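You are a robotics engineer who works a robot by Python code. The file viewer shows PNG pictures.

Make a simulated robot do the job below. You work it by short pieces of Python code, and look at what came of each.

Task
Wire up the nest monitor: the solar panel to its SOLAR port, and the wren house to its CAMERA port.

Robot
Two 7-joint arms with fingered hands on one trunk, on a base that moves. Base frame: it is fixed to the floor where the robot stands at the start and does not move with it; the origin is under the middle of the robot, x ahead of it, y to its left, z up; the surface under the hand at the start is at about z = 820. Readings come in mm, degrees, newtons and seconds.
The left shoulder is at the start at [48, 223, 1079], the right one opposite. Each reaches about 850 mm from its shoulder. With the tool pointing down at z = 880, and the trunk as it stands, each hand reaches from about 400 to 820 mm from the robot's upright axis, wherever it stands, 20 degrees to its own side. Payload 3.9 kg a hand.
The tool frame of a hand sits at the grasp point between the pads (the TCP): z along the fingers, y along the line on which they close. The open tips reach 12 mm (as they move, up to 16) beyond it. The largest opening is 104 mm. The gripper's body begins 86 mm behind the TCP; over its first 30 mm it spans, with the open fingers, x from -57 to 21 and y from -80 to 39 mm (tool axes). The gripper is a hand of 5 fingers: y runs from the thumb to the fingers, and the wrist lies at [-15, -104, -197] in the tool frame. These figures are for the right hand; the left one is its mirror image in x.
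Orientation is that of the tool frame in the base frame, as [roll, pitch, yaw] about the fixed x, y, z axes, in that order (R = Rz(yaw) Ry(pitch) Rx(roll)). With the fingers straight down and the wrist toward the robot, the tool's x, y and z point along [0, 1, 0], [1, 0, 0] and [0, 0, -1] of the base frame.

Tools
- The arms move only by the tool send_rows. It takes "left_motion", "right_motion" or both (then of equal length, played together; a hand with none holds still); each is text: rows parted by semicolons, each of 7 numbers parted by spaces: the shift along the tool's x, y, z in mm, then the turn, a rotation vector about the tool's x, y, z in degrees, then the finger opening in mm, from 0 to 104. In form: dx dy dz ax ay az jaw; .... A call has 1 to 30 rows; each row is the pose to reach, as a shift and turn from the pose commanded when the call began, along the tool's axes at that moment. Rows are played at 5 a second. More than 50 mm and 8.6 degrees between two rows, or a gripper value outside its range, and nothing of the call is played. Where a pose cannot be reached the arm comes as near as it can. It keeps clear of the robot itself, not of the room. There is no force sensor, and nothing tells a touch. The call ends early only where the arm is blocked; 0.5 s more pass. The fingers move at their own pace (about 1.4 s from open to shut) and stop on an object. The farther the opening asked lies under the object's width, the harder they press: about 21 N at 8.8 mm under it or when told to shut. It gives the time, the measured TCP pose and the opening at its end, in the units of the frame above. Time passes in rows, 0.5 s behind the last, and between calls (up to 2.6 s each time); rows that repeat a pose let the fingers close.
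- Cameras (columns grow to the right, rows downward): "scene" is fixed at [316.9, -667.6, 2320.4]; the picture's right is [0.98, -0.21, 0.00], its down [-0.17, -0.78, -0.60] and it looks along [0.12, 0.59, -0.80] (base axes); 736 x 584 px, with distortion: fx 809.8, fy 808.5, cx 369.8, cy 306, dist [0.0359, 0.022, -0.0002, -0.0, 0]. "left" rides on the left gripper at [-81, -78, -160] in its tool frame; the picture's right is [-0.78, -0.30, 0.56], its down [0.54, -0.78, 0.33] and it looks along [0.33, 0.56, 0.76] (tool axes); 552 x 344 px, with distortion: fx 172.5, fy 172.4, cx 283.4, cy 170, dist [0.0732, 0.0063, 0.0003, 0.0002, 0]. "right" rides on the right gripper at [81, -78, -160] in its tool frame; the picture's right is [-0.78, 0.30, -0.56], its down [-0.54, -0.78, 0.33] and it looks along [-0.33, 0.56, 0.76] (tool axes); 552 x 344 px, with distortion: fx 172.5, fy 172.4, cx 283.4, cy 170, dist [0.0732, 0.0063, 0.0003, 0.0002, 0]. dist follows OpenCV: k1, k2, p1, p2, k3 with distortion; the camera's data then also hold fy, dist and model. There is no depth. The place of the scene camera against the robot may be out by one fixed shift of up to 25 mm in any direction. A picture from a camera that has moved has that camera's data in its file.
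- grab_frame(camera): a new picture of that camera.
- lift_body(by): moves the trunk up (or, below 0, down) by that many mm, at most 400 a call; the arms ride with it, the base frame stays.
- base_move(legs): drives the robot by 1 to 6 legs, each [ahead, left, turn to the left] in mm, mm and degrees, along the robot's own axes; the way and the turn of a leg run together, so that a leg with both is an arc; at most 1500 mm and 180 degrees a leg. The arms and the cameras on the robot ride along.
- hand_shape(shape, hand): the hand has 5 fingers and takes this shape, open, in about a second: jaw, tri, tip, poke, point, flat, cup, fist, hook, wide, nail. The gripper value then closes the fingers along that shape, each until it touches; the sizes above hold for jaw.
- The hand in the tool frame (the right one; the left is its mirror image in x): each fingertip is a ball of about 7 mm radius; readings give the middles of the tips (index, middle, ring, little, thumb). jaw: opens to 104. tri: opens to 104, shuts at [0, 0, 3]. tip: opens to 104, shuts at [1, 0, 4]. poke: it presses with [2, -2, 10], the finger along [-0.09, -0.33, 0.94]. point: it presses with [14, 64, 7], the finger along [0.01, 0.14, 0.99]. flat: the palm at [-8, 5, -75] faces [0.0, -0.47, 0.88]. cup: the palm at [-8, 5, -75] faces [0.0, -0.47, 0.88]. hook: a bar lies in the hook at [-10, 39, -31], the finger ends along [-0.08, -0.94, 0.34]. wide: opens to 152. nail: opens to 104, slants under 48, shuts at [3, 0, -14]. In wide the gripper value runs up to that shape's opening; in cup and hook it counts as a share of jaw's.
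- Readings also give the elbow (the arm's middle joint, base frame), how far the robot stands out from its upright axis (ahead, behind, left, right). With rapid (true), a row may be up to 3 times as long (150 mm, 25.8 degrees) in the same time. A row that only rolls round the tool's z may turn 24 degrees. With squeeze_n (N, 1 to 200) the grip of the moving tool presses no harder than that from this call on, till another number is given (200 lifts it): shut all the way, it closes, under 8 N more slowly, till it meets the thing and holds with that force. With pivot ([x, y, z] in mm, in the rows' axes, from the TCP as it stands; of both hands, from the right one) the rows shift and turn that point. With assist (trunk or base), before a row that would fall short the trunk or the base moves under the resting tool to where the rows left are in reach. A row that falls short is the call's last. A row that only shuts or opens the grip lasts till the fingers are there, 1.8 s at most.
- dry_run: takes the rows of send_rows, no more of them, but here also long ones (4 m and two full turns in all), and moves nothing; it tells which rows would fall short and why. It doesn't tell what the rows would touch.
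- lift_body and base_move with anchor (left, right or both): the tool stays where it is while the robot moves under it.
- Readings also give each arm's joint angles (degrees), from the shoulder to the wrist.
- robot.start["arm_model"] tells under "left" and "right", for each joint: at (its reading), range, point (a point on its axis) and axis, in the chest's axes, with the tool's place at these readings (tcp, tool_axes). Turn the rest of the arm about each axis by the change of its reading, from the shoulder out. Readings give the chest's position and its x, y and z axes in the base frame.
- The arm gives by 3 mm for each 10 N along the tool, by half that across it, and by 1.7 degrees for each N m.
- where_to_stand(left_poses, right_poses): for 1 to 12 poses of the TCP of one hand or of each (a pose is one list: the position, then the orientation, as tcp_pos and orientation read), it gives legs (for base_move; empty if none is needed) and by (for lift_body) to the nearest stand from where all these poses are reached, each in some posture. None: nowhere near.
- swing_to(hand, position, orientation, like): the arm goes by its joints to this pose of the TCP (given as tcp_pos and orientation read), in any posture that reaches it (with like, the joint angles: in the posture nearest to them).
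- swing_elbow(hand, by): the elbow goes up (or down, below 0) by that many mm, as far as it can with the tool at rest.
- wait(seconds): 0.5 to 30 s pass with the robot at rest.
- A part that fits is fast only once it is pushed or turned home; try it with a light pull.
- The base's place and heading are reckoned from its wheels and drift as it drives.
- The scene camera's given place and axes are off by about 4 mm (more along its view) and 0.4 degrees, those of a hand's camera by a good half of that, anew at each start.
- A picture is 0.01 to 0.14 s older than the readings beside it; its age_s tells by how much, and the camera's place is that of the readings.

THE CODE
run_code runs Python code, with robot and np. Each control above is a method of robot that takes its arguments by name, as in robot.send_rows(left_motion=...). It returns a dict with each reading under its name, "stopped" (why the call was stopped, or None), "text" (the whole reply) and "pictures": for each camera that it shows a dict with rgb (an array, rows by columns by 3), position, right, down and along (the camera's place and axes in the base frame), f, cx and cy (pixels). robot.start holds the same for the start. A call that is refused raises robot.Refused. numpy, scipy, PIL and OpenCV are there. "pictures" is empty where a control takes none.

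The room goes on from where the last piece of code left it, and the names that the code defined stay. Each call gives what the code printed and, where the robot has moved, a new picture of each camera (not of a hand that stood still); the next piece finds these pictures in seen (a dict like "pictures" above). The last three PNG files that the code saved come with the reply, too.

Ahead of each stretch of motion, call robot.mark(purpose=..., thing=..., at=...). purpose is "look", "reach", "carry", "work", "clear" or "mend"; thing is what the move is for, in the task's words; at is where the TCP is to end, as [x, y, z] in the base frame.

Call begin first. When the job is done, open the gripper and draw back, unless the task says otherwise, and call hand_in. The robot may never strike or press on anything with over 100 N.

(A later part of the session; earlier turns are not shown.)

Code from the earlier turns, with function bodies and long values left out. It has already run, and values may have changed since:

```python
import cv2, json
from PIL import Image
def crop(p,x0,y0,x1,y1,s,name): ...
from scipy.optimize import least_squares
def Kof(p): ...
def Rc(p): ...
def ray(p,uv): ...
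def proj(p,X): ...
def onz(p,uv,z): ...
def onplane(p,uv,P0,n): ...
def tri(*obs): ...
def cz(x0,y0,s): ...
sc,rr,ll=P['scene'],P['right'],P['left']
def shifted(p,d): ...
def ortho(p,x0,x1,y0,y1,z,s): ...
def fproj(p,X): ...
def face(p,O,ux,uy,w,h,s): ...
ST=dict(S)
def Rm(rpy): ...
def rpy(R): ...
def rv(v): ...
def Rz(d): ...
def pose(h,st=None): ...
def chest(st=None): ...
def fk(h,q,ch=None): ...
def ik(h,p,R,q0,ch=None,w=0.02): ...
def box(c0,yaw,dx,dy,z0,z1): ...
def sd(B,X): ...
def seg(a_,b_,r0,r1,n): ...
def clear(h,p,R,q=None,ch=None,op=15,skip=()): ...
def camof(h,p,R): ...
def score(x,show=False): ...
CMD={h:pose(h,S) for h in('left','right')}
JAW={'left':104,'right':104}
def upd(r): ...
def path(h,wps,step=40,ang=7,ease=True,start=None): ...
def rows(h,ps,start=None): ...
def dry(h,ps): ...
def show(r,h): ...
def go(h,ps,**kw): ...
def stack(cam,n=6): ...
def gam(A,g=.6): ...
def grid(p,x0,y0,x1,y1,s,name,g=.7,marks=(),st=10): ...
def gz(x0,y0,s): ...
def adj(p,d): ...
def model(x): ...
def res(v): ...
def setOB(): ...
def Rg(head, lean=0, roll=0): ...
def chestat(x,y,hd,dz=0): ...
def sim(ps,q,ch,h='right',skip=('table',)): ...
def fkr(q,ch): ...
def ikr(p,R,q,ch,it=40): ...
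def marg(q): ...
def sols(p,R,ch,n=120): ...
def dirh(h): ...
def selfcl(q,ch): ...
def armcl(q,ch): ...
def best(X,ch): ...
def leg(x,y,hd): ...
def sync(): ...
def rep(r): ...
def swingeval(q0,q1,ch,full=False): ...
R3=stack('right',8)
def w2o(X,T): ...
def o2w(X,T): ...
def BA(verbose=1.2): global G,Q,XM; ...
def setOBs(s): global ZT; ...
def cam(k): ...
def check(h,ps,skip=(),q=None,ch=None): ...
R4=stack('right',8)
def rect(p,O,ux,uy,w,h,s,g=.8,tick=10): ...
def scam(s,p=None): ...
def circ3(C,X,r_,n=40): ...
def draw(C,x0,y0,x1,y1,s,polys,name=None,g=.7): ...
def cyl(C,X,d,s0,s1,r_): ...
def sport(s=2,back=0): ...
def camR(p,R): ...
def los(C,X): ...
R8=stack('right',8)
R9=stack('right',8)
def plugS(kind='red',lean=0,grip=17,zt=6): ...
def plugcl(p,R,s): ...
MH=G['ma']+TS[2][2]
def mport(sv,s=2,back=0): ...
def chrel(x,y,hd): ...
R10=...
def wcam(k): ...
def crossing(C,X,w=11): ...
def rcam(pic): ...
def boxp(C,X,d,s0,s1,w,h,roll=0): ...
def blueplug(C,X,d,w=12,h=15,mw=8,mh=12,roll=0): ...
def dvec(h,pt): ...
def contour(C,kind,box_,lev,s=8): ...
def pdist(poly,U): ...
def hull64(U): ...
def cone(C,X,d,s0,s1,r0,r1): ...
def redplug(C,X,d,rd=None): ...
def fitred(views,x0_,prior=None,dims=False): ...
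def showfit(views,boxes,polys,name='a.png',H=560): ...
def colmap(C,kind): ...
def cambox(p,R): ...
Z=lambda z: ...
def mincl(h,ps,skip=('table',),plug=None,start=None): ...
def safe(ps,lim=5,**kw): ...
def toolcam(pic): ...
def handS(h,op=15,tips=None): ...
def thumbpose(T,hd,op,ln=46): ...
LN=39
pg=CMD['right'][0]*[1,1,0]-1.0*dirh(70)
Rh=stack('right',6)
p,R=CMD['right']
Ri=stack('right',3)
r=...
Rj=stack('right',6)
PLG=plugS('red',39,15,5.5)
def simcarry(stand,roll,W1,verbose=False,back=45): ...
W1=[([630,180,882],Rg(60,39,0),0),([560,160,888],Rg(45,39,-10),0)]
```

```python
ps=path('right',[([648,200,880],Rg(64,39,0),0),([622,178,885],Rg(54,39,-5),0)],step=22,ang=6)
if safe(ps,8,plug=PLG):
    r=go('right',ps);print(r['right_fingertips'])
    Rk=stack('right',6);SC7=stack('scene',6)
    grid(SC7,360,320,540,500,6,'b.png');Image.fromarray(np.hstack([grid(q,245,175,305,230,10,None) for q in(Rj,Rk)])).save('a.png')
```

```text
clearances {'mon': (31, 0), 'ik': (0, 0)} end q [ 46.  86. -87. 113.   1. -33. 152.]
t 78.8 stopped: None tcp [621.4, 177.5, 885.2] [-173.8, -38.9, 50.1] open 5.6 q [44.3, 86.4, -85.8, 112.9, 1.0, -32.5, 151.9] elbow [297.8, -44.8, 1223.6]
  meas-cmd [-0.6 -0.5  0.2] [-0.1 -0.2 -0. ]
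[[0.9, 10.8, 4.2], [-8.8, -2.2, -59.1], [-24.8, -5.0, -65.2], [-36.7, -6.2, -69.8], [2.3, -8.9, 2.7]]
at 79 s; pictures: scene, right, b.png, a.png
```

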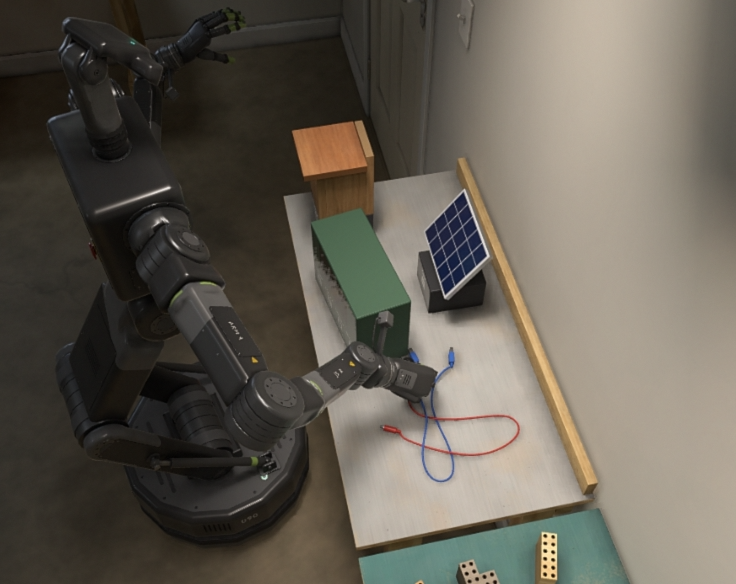

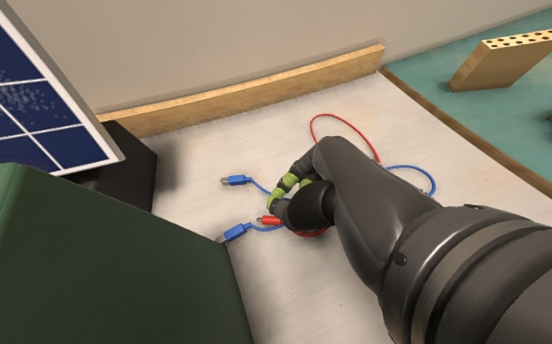

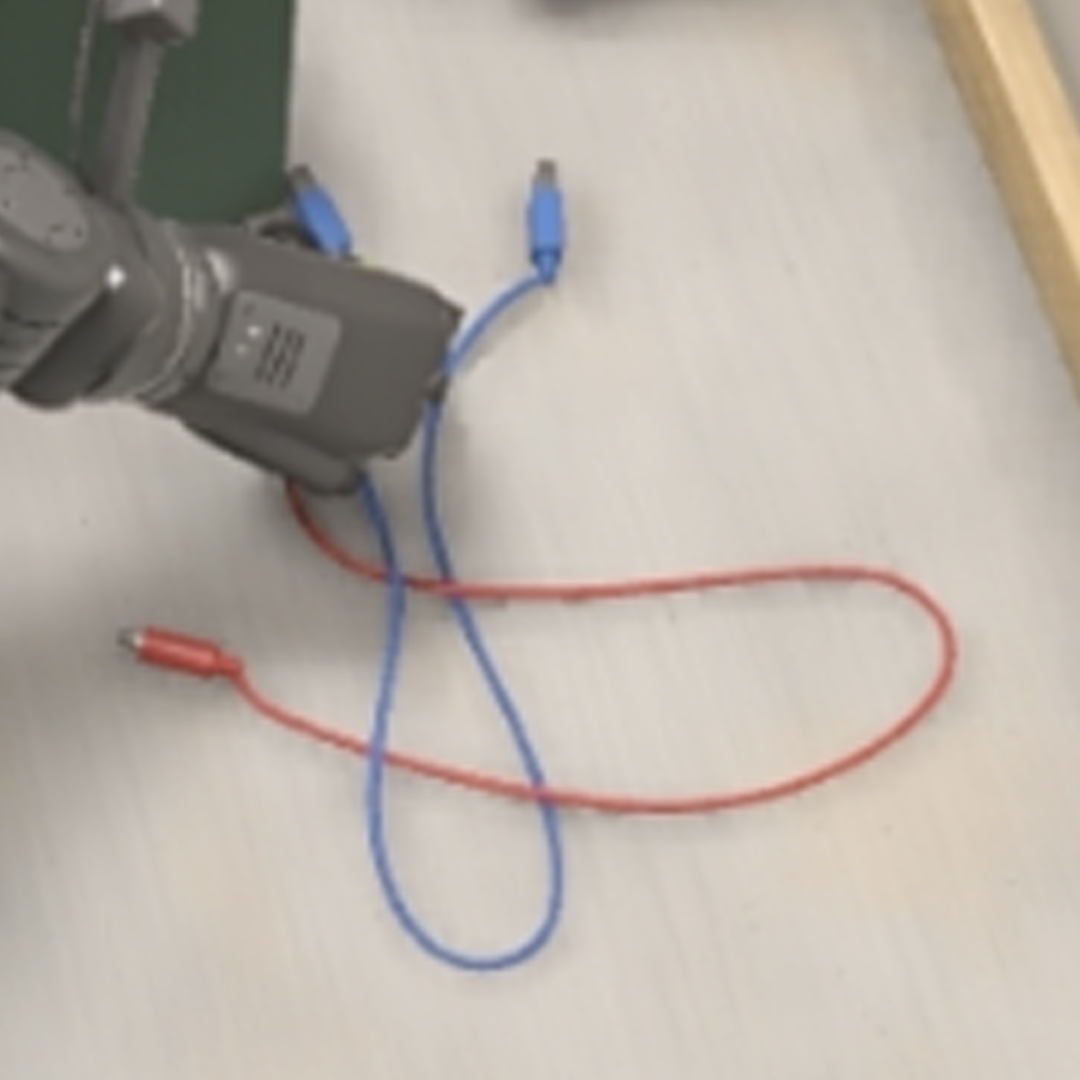

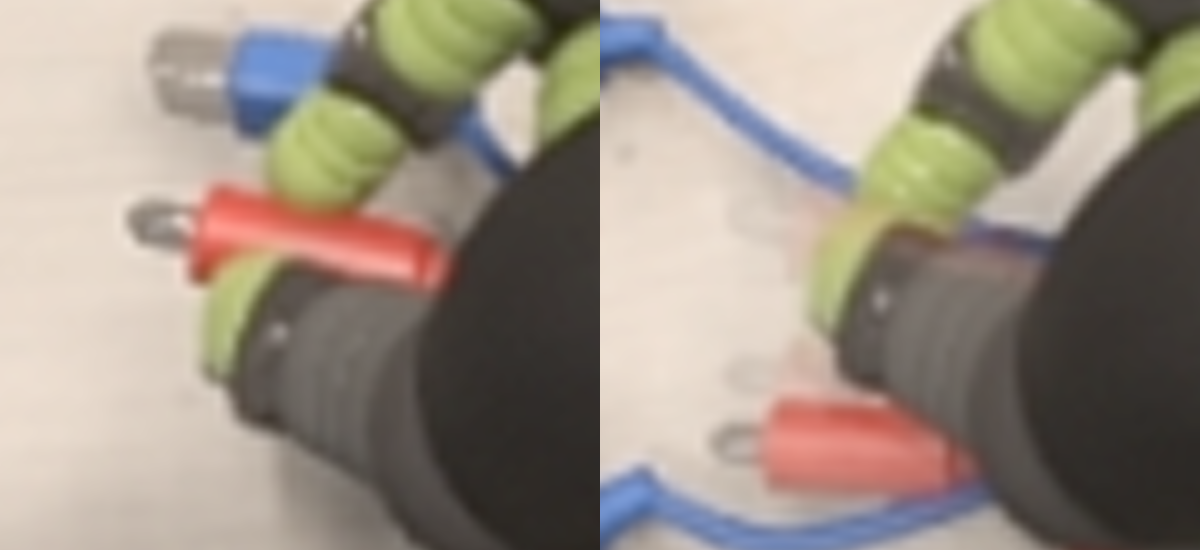

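```python
robot.mark(purpose='mend',thing='dropped red cable plug',at=[620,180,835])
p,R=CMD['right'];print(clear('right',p,R,op=104))
r=upd(robot.hand_shape(shape='nail',hand='right'));JAW['right']=104;print(r['text'])
Rl=stack('right',6);SC8=stack('scene',6)
grid(Rl,200,130,340,270,7,'a.png')
Image.fromarray(np.hstack([rect(q,[620,190,827],[0,-1,0],[1,0,0],(-90,60),(-60,100),4.5,tick=10) for q in(rcam(Rl),scam(2,SC8))])).save('b.png')
```

```text
{'mon': (31, 9)}
time_s: 80.2
left_tcp_pos: [365.0, 1064.9, 1103.3]
left_orientation: [107.7, -9.6, 99.8]
left_opening: 103.9
left_shape: jaw
left_fingertips: [[-6.6, 58.1, 3.3], [10.6, 58.7, 4.1], [27.9, 59.4, 0.5], [43.1, 57.2, -18.8], [-0.9, -59.3, 2.5]]
left_joint angles: [4.7, 11.3, 62.1, 107.1, 99.5, -64.0, -76.2]
left_elbow: [82.3, 782.3, 934.3]
right_tcp_pos: [621.7, 177.9, 885.1]
right_orientation: [-173.6, -39.0, 50.2]
right_opening: 93.4
right_shape: nail
right_fingertips: [[-0.1, 56.1, 2.8], [-9.7, -4.1, -47.8], [-25.2, -7.4, -56.2], [-37.4, -7.5, -61.4], [-0.1, -57.7, 0.9]]
right_joint angles: [44.3, 86.3, -85.8, 112.8, 1.0, -32.4, 151.8]
right_elbow: [297.8, -44.8, 1223.6]
trunk travel left (down, up): [-368.0, 23.0]
robot x, y, heading: [114.3, 478.1, 14.8]
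stands out: [461.0, 323.0, 598.0, 614.0]
chest position: [88.4, 467.8, 1252.0]
chest axes: [[0.967, 0.2547, -0.0025], [-0.2547, 0.967, 0.0006], [0.0025, 0.0001, 1.0]]
at 80 s; pictures: scene, right, a.png, b.png
```

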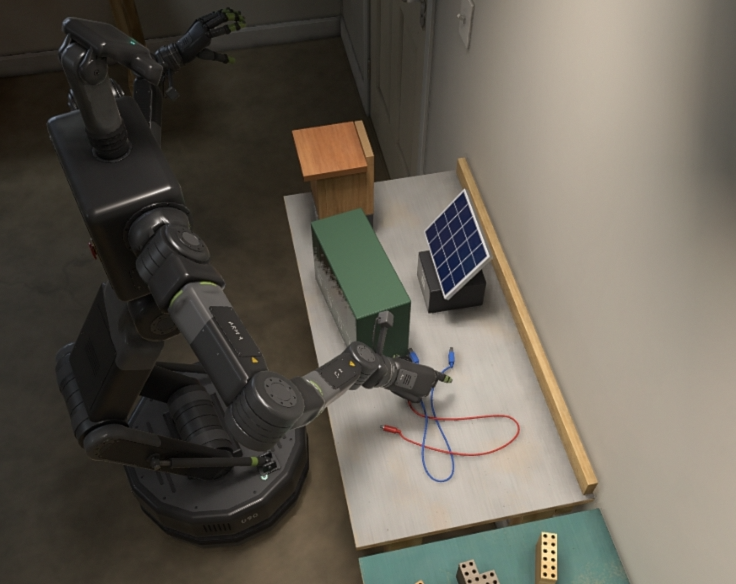

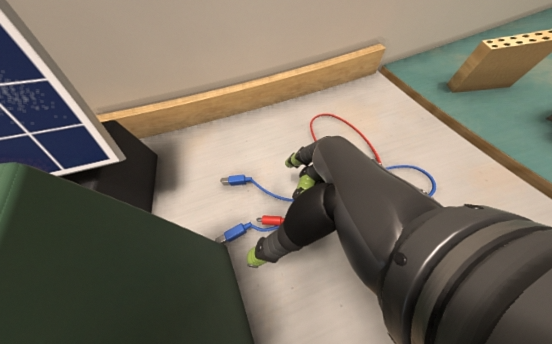

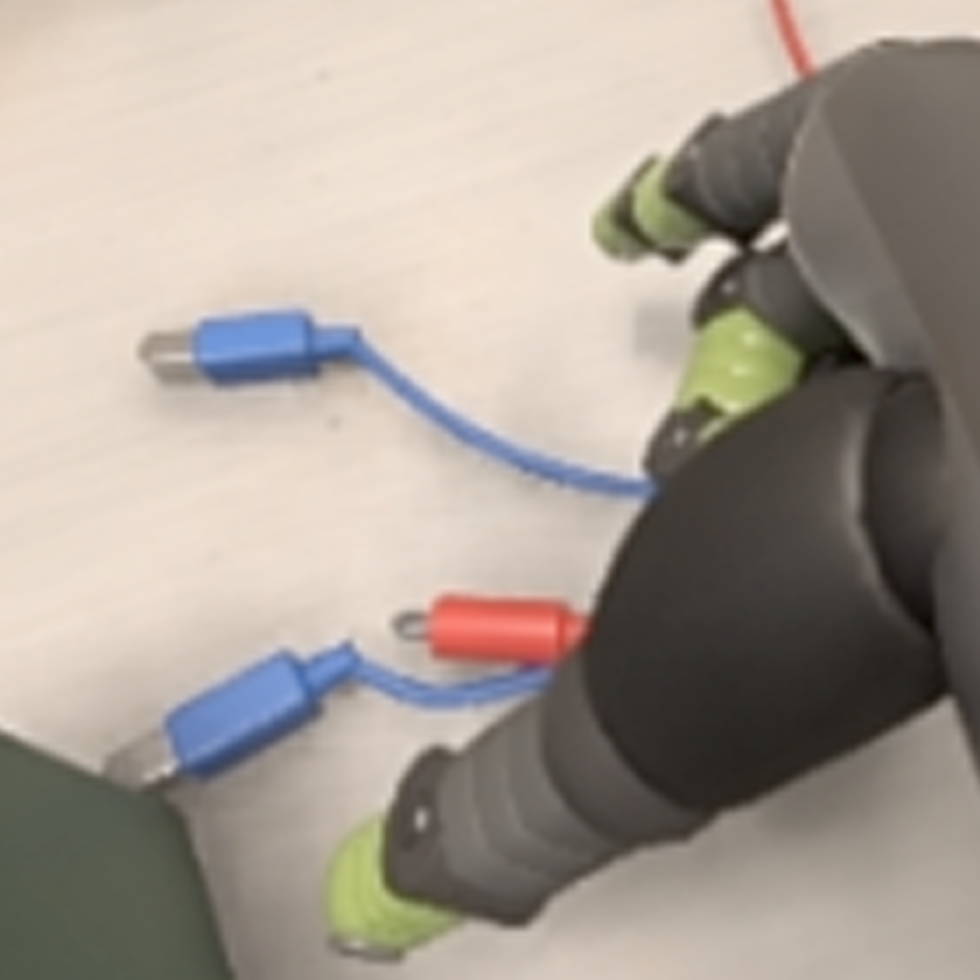

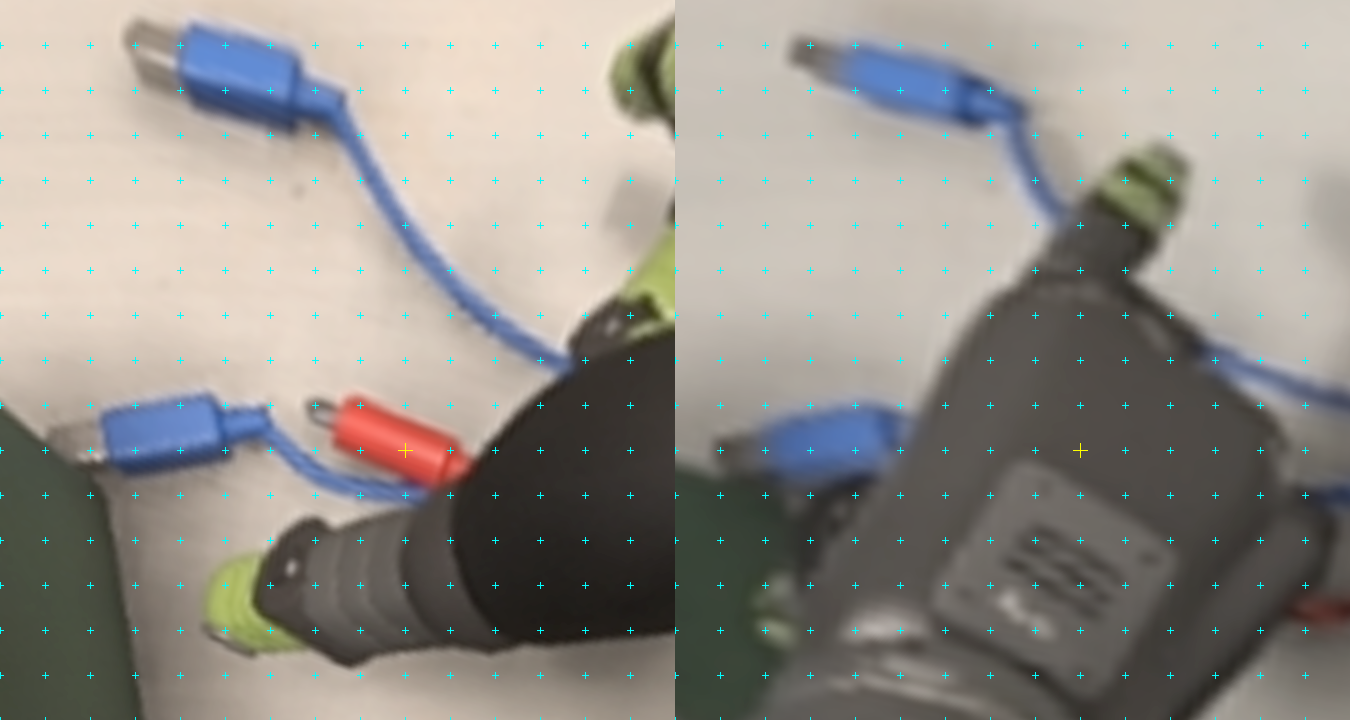

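```python
NAIL=True
_h3=handS
def handS(h,op=15,tips=None):
    s=_h3(h,op)
    if NAIL and op<48:
        k=1-op/48;s[[0,8,9],2]-=14*k;s[[1,10],2]-=8*k;s[[1,2,3],1]+=8*k;s[[9,10,11],1]-=6*k
    return s
F1=np.array([626.8,203.5,826.6]);H1=66;LN=31;R=Rg(H1,LN)
gp=F1-13*dirh(H1);hov=gp+Z(32)-R@[2,0,-8]
ps=path('right',[((CMD['right'][0]+hov)/2+Z(6),Rg(60,35,-2),55),(hov,R,22)],step=12,ang=4);ps+=[ps[-1]]*2
print(hov)
if safe(ps,8):
    r=go('right',ps,squeeze_n=5);print(r['right_fingertips'])
    r=upd(robot.wait(seconds=.5));print(r['right_opening'],r['right_fingertips'])
    Rn=stack('right',6);grid(Rn,230,150,330,250,9,'a.png')
    Image.fromarray(rect(toolcam(Rn),[0,0,0],[0,1,0],[0,0,-1],(-60,60),(-30,70),7,g=.5)).save('b.png')
```

```text
[622.5 193.8 850.7]
clearances {'mon': (25, 5), 'ik': (0, 0)} end q [ 45.  81. -88. 108.   0. -30. 137.]
t 82.3 stopped: None tcp [623.3, 192.4, 850.6] [-179.7, -31.1, 66.0] open 23.9 q [44.1, 81.2, -87.1, 107.9, 0.2, -29.6, 137.5] elbow [314.7, -37.5, 1202.8]
  meas-cmd [ 0.8 -1.4 -0.1] [0.2 0.2 0.1]
[[2.3, 17.0, -13.9], [-9.7, -4.1, -47.8], [-25.2, -7.4, -56.2], [-35.9, -8.0, -62.5], [2.0, -20.3, -14.9]]
22.0 [[2.7, 18.0, -14.0], [-9.1, -4.5, -47.1], [-25.2, -7.4, -56.2], [-35.9, -8.0, -62.5], [2.6, -19.1, -14.7]]
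at 83 s; pictures: scene, right, a.png, b.png
```

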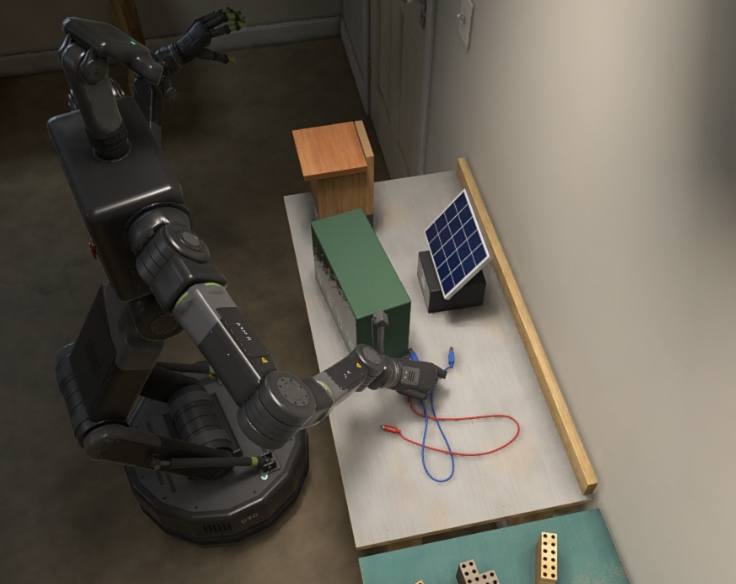

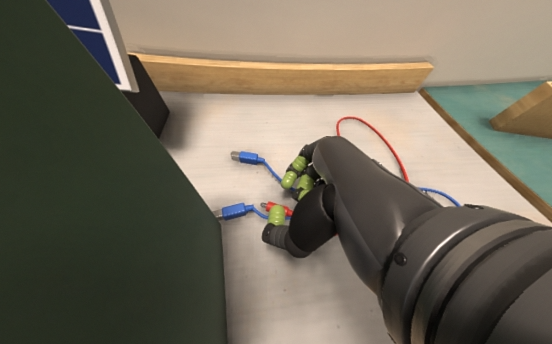

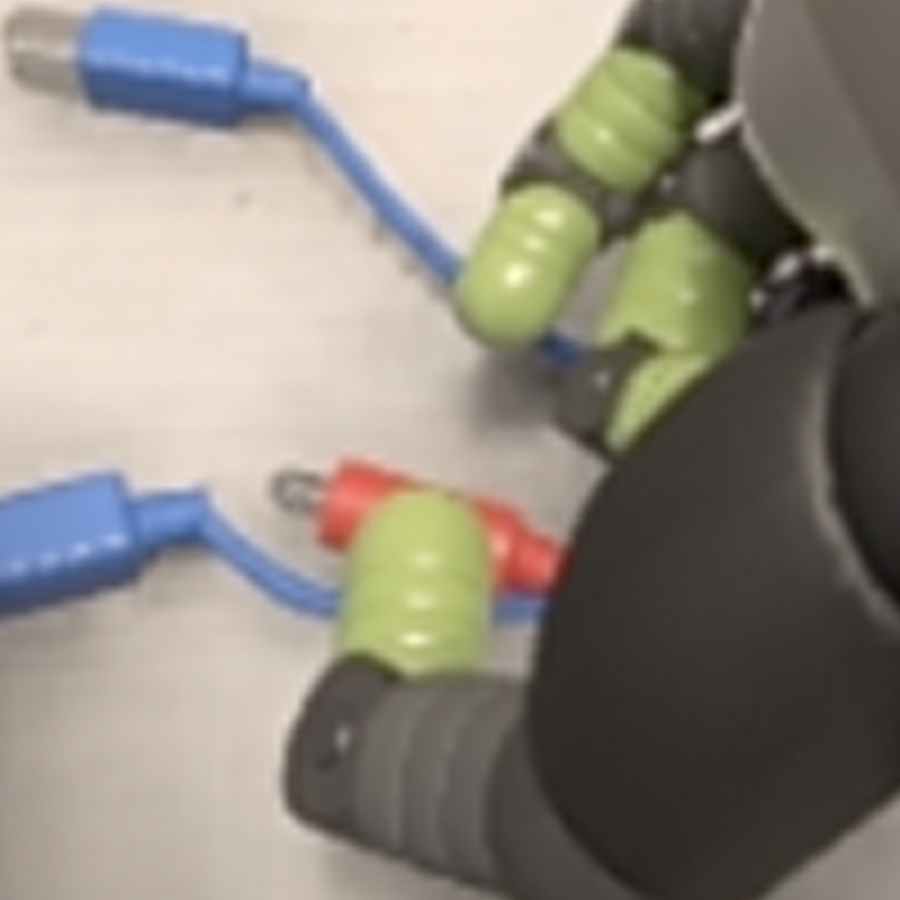

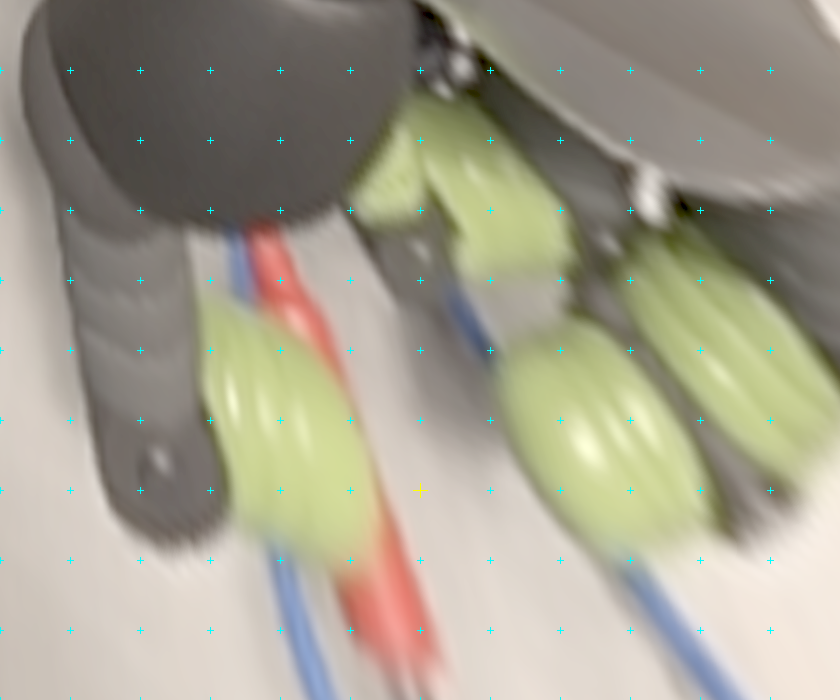

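```python
U=contour(Rl,'red',(255,210,286,230),15);U2=contour(Rn,'red',(262,198,274,214),15)
RD=[6.2,24.5]
vs=[(rcam(Rl),U),(rcam(Rn),U2)]
x=fitred(vs,[627,203,826.6,66,0],prior=lambda x:np.array([(x[2]-826.6)/.1,(x[4]+2)/1]));print([round(float(v),2) for v in x])
showfit(vs,[(250,205,295,235),(255,192,300,222)],[redplug(C,x[:3],dvec(*x[3:5])) for C,U in vs],'b.png',400)
F1=x[:3].copy();H1=round(float(x[3]));R=Rg(H1,LN);NT=np.array([2.7,-0.6,-14.3])
gp=F1-13.5*dirh(H1);pn=(gp+R[:,1]*1.5)*[1,1,0]-(R@NT)*[1,1,0];print(gp,pn)
ps=[(pn+Z(z),R,19) for z in(840,829,821,817,815)]
if safe(ps,8):
    r=go('right',ps);print(r['right_fingertips'])
    Ro=stack('right',4);grid(Ro,230,150,330,250,9,'a.png')
    p,R=pose('right');print((p+np.array(ST['right_fingertips'])@R.T)[[0,4]])
```

```text
[626.44, 204.24, 826.6, 67.38, -2.12]
[621.2 191.8 826.6] [625.1 195.6   0. ]
clearances {'mon': (20, 1), 'ik': (0, 0)} end q [ 41.  77. -87. 102.  -7. -28. 143.]
t 84.2 stopped: None tcp [624.5, 196.8, 816.4] [-180.0, -30.9, 67.1] open 18.4 q [40.0, 76.8, -86.0, 102.1, -6.4, -27.9, 142.0] elbow [322.1, -23.6, 1180.9]
  meas-cmd [-0.6  1.2  1.4] [-0.1  0.   0.1]
[[3.0, 15.5, -12.4], [-9.1, -4.5, -47.1], [-24.3, -6.3, -55.2], [-35.9, -8.0, -62.5], [2.7, -16.8, -15.1]]
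[[637.3 187.3 828.6]
 [606.9 198.3 830.7]]
at 84 s; pictures: scene, right, b.png, a.png
```

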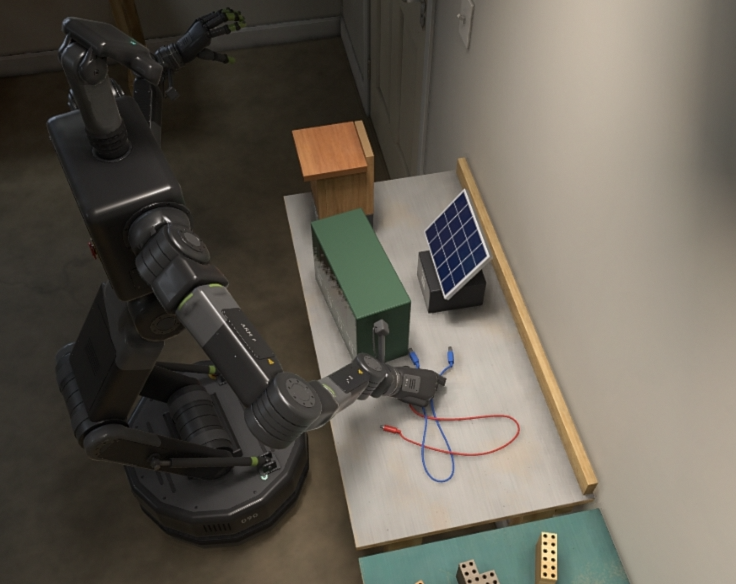

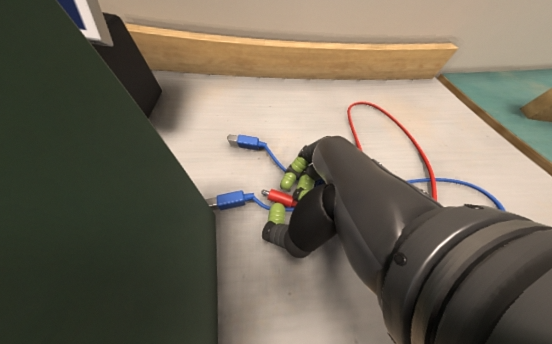

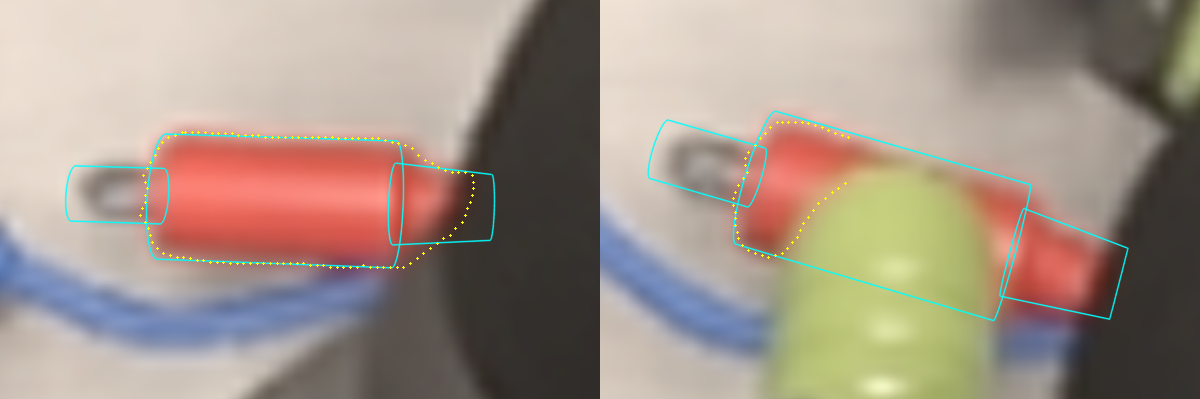

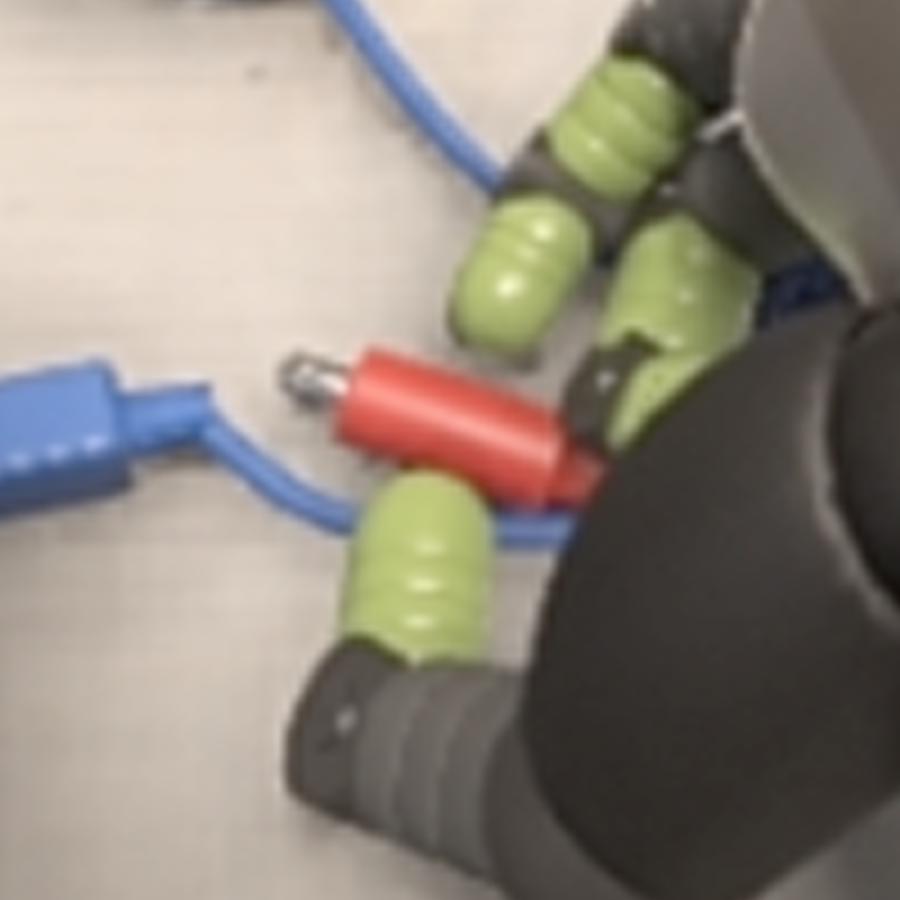

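```python
p,R=CMD['right'];u=R[:,1];p0=p*[1,1,0]-0.7*dirh(H1)
r=go('right',[(p0+u*3+Z(815),R,19),(p0+u*6+Z(814.5),R,18),(p0+u*7+Z(814),R,16)]);print(r['right_fingertips'])
Rp=stack('right',2)
r=go('right',[(p0+u*7+Z(814),R,0)],squeeze_n=5);print(r['right_fingertips'])
Rq=stack('right',4);Image.fromarray(np.hstack([grid(q,245,165,310,230,10,None) for q in(Rp,Rq)])).save('a.png')
p,R=pose('right');print((p+np.array(ST['right_fingertips'])@R.T)[[0,4]])
```

```text
t 85.4 stopped: None tcp [631.0, 191.6, 815.5] [-180.0, -30.7, 67.0] open 14.1 q [40.6, 76.4, -86.1, 100.7, -5.3, -27.0, 141.0] elbow [325.3, -22.9, 1180.4]
  meas-cmd [-0.2 -0.7  1.5] [-0.3  0.1 -0. ]
[[3.8, 11.9, -14.6], [-8.8, -3.8, -51.9], [-24.7, -7.6, -58.7], [-36.0, -8.2, -66.2], [3.2, -13.5, -17.1]]
t 86.2 stopped: None tcp [629.9, 192.3, 815.0] [-180.0, -30.9, 67.2] open 11.1 q [40.5, 76.4, -86.0, 100.7, -5.4, -26.9, 141.1] elbow [325.3, -22.9, 1180.4]
  meas-cmd [-1.3  0.   1. ] [-0.1  0.   0.2]
[[2.5, 10.9, -15.1], [-9.2, -1.8, -55.8], [-25.3, -6.2, -62.9], [-36.9, -6.9, -67.7], [3.0, -12.4, -15.5]]
[[637.8 182.9 829.2]
 [616.4 192.1 829.8]]
at 86 s; pictures: scene, right, a.png
```

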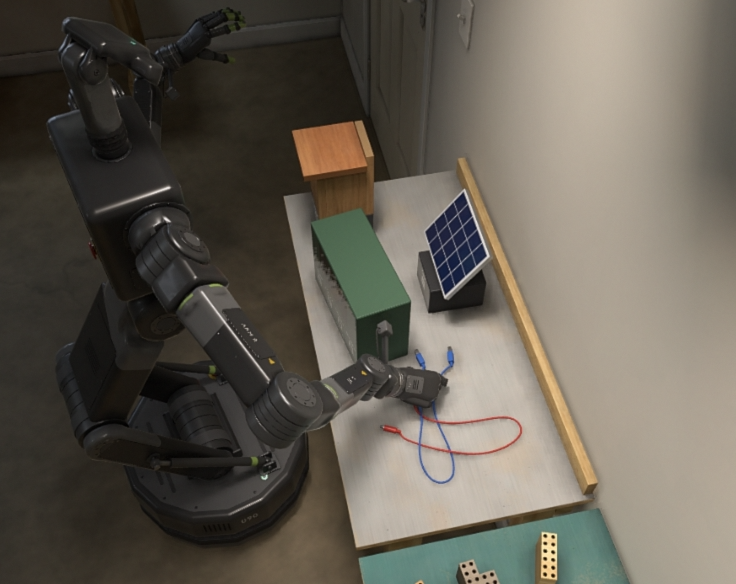

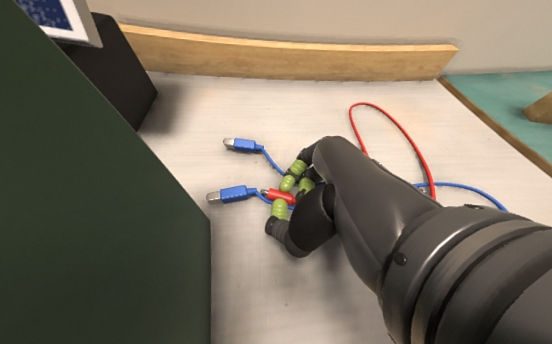

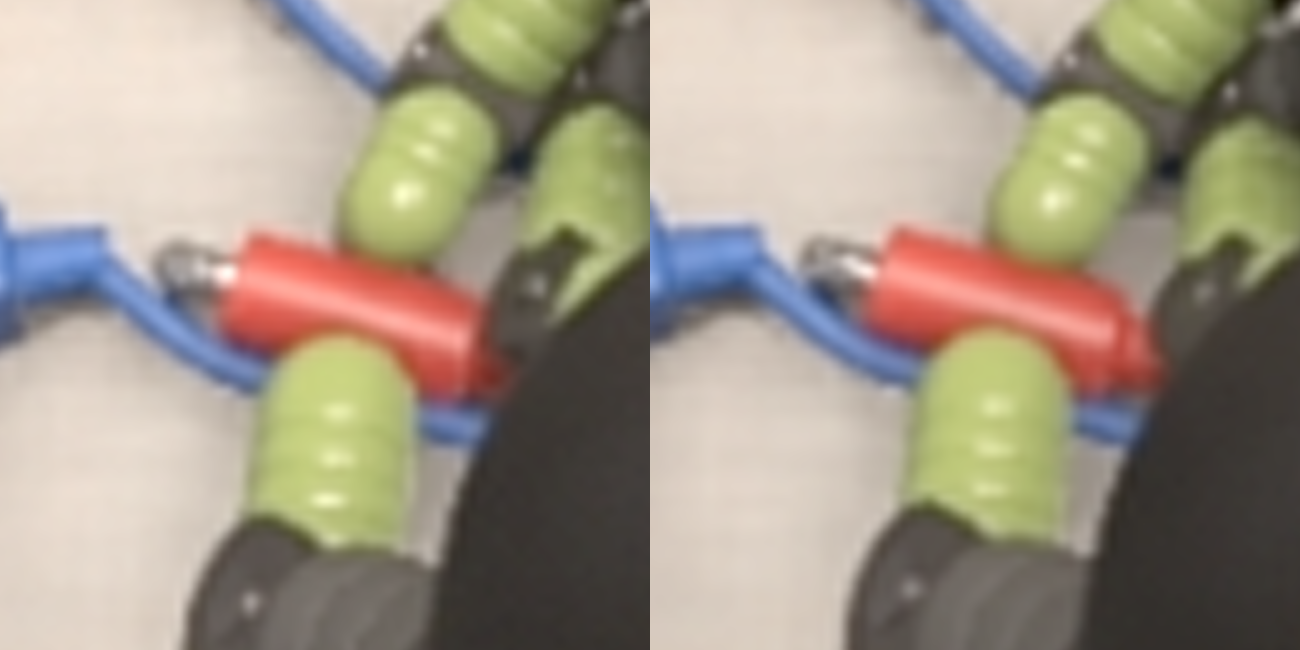

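```python
robot.mark(purpose='carry',thing="red cable plug to the monitor's SOLAR port",at=[445,405,852])
p,R=CMD['right']
r=go('right',[(p+Z(z),R,0) for z in(5,13,21,26)]);print(r['right_fingertips'])
Rr=stack('right',2);r=upd(robot.wait(seconds=1));print(r['right_opening'],r['right_fingertips']);Rs=stack('right',4)
Image.fromarray(np.hstack([grid(q,245,165,310,230,10,None) for q in(Rr,Rs)])).save('a.png')
```

```text
t 87.5 stopped: None tcp [632.5, 192.7, 840.2] [-179.9, -30.8, 66.9] open 10.0 q [43.3, 79.3, -86.1, 104.5, 0.7, -27.7, 135.8] elbow [323.2, -31.5, 1194.7]
  meas-cmd [1.3 0.4 0.2] [-0.1  0.2 -0.1]
[[2.9, 10.9, -14.7], [-9.4, -3.3, -57.4], [-24.8, -3.9, -64.3], [-36.7, -6.4, -69.3], [3.0, -12.4, -15.5]]
10.0 [[2.9, 10.9, -14.7], [-9.4, -3.3, -57.4], [-24.8, -3.9, -64.3], [-36.7, -6.4, -69.3], [3.0, -12.4, -15.5]]
at 89 s; pictures: scene, right, a.png
```

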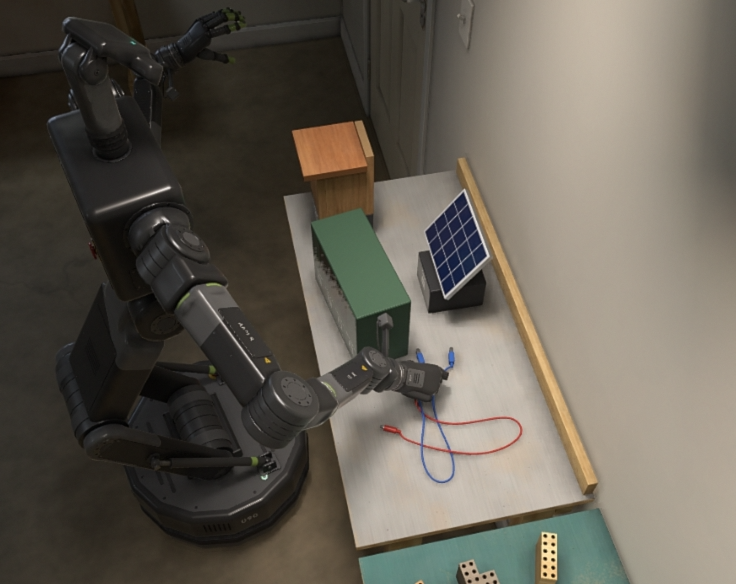

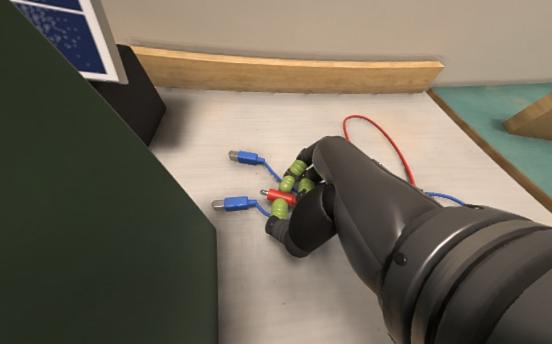

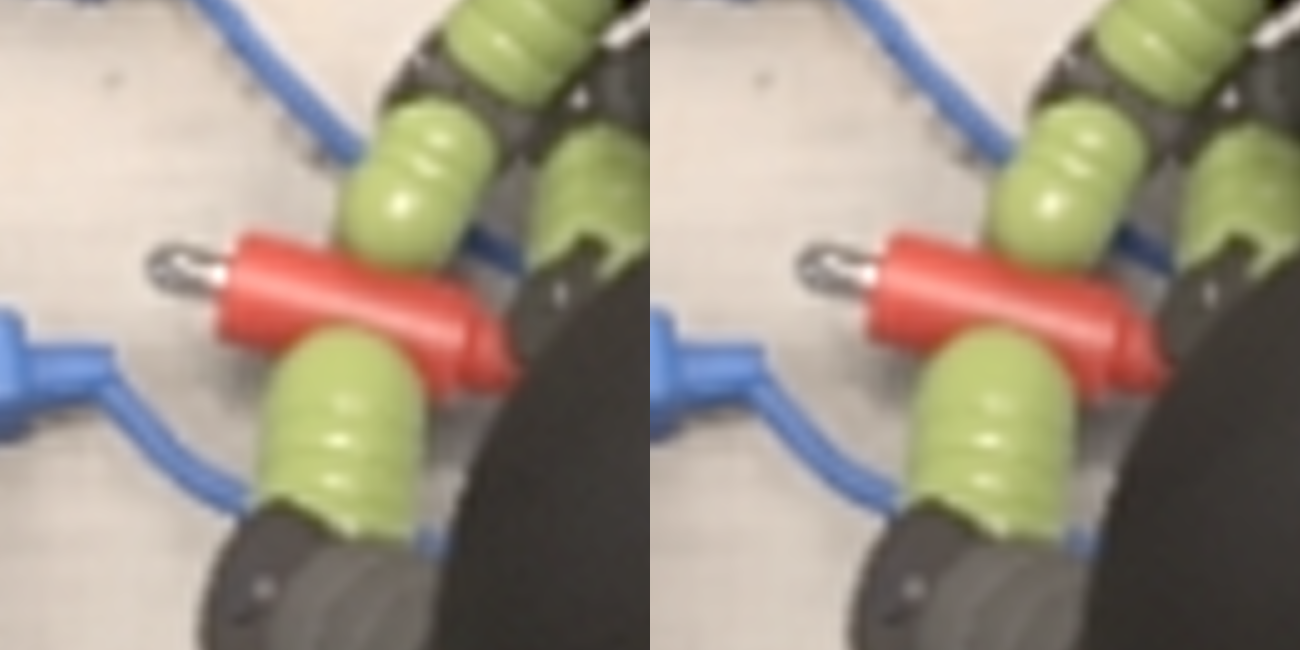

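```python
def redpts(pic,box_=(258,184,296,208),lev=15):
    U=contour(pic,'red',box_,lev);A_=pic['rgb'].astype(np.float32);keep=[]
    c0=U.mean(0)
    for i,u_ in enumerate(U):
        t=U[min(i+1,len(U)-1)]-U[max(i-1,0)];n=np.array([t[1],-t[0]]);n/=np.linalg.norm(n)+1e-9
        if n@(u_-c0)<0:n=-n
        o=cv2.getRectSubPix(A_,(1,1),tuple(float(v) for v in u_+n*1.6))[0,0]
        keep.append(not(o[1]>o[0]+3))
    return U[np.array(keep)]
U=redpts(Rq,(260,184,290,208));vs=[(rcam(Rq),U)]
xq=fitred(vs,[630,200,826.6,67,0],prior=lambda x:np.array([(x[2]-826.6)/.1,(x[3]-67)/1.5,(x[4]+2)/2]));print([round(float(v),2) for v in xq])
def tcp_from_cam(pic):
    R=Rc(pic).T@CA0;return pic['position']-R@CT0,R
CT0=np.array([80.6,-78,-159.5]);CA0=np.mean([Rc(q)@Rm(o) for q,o in((R4,[180,0,157.4]),(R8,[179.8,-.3,89.9]),(R9,[-176,.1,-1.4]),(R10,[179.8,-45.1,76.1]),(rr,[-179.9,0,90.1]),(R3,[-174.9,12,156.1]))],0)
u_,s_,vt=np.linalg.svd(CA0);CA0=u_@vt
pq,Rq_=tcp_from_cam(Rq);print(pq,rpy(Rq_));PF=Rq_.T@(xq[:3]-pq);PD=Rq_.T@dvec(*xq[3:5]);print(PF,PD.round(3)*100)
ps_,Rs_=tcp_from_cam(Rs);U2=redpts(Rs,(260,184,290,208));X0=ps_+Rs_@PF
xs=fitred([(rcam(Rs),U2)],np.r_[X0,xq[3:5]],prior=lambda x:np.array([(x[2]-X0[2])/.3,(x[3]-xq[3])/1.5,(x[4]-xq[4])/2]));print([round(float(v),2) for v in xs],Rs_.T@(xs[:3]-ps_))
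showfit([(rcam(Rq),U),(rcam(Rs),U2)],[(255,182,300,212)]*2,[redplug(rcam(Rq),xq[:3],dvec(*xq[3:5])),redplug(rcam(Rs),xs[:3],dvec(*xs[3:5]))],'a.png',420)
```

```text
[648.31, 200.84, 826.6, 71.94, -2.1]
[630.9 191.6 815.8] [180.  -30.8  67. ]
[18.7 12.4 -1.5] [83.7 -8.6 54.1]
[648.65, 200.5, 850.65, 72.57, -2.5] [18.4 11.8 -1.7]
at 89 s; pictures: a.png
```

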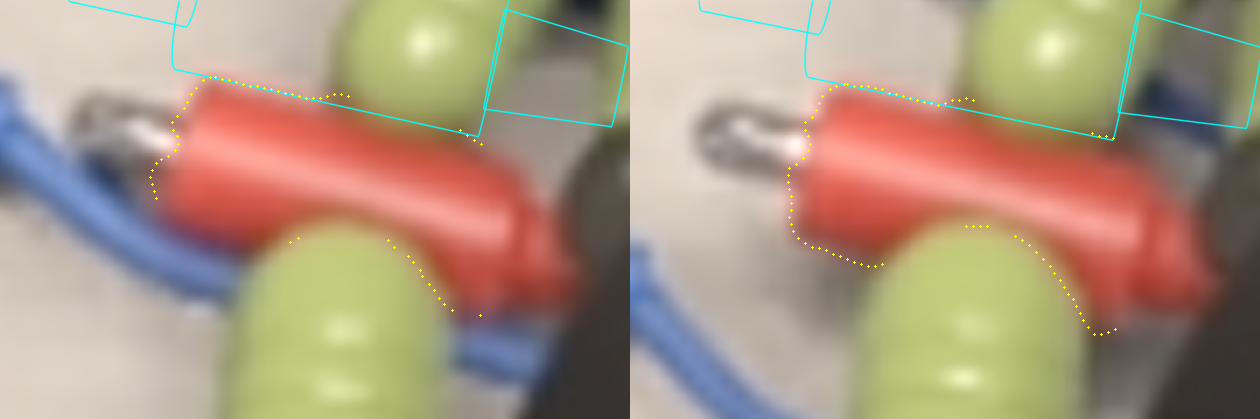

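```python
def softfit(C,box_,x0_,model_,prior,kind='red',excl=(),sig=.55):
    x0b,y0b,x1b,y1b=box_;A_=C['rgb'][y0b:y1b,x0b:x1b].astype(float);m=colmap(C,kind)[y0b:y1b,x0b:x1b]
    green=((A_[...,1]-A_[...,0]>4)&(A_[...,1]-A_[...,2]>12)).astype(np.uint8);w=1-cv2.dilate(green,np.ones((3,3),np.uint8))
    yy,xx=np.mgrid[y0b:y1b,x0b:x1b];U=np.c_[xx.ravel(),yy.ravel()].astype(float);w=w.ravel().astype(float)
    for e in excl: w[(U[:,0]>=e[0])&(U[:,0]<=e[2])&(U[:,1]>=e[1])&(U[:,1]<=e[3])]=0
    lo,hi=np.percentile(m,25),np.percentile(m,93);D=np.clip((m.ravel()-lo)/(hi-lo)*1.25,0,1)
    def f(x):
        pos,neg=model_(C,x);cov=1/(1+np.exp(np.clip(np.min([pdist(p_,U) for p_ in pos],0)/sig*1.7,-30,30)))
        ww=w.copy()
        for p_ in neg: ww=ww*(1/(1+np.exp(np.clip(-(pdist(p_,U)-.7)/.3,-30,30))))
        return np.r_[(cov-D)*ww/.2,prior(x)]
    ft=least_squares(f,x0_,loss='soft_l1',diff_step=None,jac='3-point');return ft.x
def redmodel(C,x):
    pl=redplug(C,x[:3],dvec(x[3],x[4]),x[5:7]);return pl[:2],[]
def rprior(z,h,pt,sz=.1,sh=1.5,sp=2): return lambda x:np.array([(x[2]-z)/sz,(x[3]-h)/sh,(x[4]-pt)/sp,(x[5]-6)/.15,(x[6]-24.5)/.3])
BX=(260,184,294,209)
xq=softfit(rcam(Rq),BX,[632,199,826.6,67,-2,6,24.5],redmodel,rprior(826.6,67,-2));print([round(float(v),2) for v in xq])
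PF=Rq_.T@(xq[:3]-pq);X0=ps_+Rs_@PF;print(PF)
xs=softfit(rcam(Rs),BX,np.r_[X0,xq[3:]],redmodel,rprior(X0[2],xq[3],xq[4],.3));print([round(float(v),2) for v in xs],Rs_.T@(xs[:3]-ps_))
showfit([(rcam(Rq),[]),(rcam(Rs),[])],[(255,182,300,212)]*2,[redplug(rcam(Rq),xq[:3],dvec(*xq[3:5]),xq[5:]),redplug(rcam(Rs),xs[:3],dvec(*xs[3:5]),xs[5:])],'a.png',420)
```

```text
[634.34, 201.4, 826.61, 66.26, -8.54, 5.98, 26.42]
[14.5 -0.7 -4. ]
[634.29, 200.99, 850.75, 66.2, -11.32, 6.19, 25.85] [14.  -1.6 -4.4]
at 89 s; pictures: a.png
```

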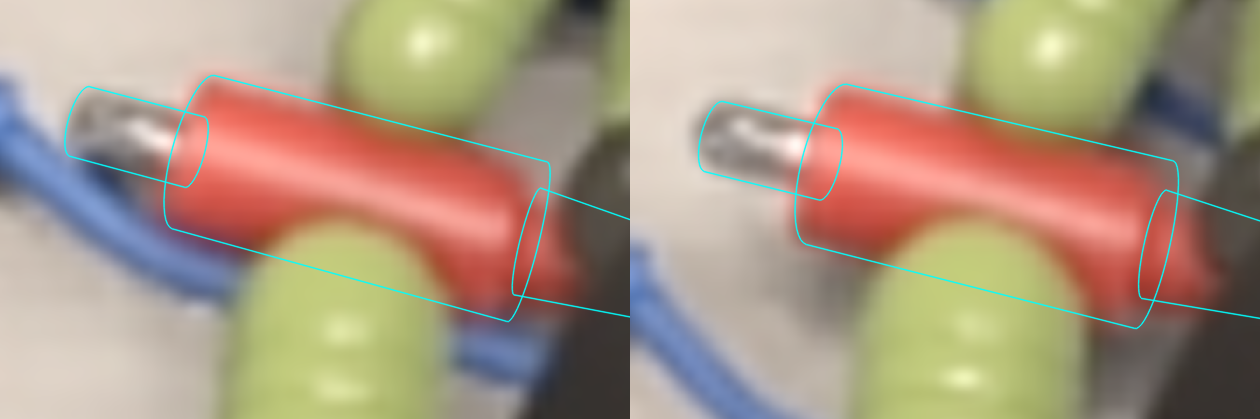

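```python
PF=np.array([14.2,-1.2,-4.2]);PD=np.array([np.cos(np.radians(36)),0,np.sin(np.radians(36))])
PLG=np.array(seg(PF-3*PD,PF-36*PD,6,6,6)+seg(PF,PF+7*PD,2.75,2.75,3))
ps=path('right',[([622,178,858],Rg(62,32,0),0),([606,168,866],Rg(55,34,-3),0)],step=14,ang=5)
if safe(ps,8,plug=PLG):
    r=go('right',ps);print(r['right_fingertips'])
    if r['right_opening']>7:
        lg=leg(-15,570,0);print(lg)
        bx,by,bh=ST['robot x, y, heading'];p,R=CMD['right']
        for t in(.25,.5,.75,1):
            M=Rz(-bh*t);pp=np.array([bx+(-15-bx)*t,by+(570-by)*t,0])+M@(p-[bx,by,0]);print(pp,clear('right',pp,M@R,op=10),plugcl(pp,M@R,PLG))
```

```text
clearances {'mon': (26, 0), 'ik': (0, 0)} end q [ 41.  86. -85. 113.   0. -36. 148.]
t 89.9 stopped: None tcp [606.2, 168.1, 867.2] [-176.4, -33.9, 53.0] open 10.0 q [40.2, 86.0, -84.3, 113.3, 0.2, -35.6, 148.2] elbow [297.3, -47.0, 1221.4]
  meas-cmd [0.2 0.1 1.2] [-0.1  0.   0. ]
[[2.9, 10.9, -14.7], [-9.4, -3.3, -57.4], [-24.8, -3.9, -64.3], [-36.7, -6.4, -69.3], [3.0, -12.4, -15.5]]
[-116.7, 108.1, -14.8]
[552.6 159.9 866. ] {} {}
[497.3 153.2 866. ] {} {}
[440.1 148.1 866. ] {} {}
[381.2 144.6 866. ] {} {}
at 90 s; pictures: scene, right
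```

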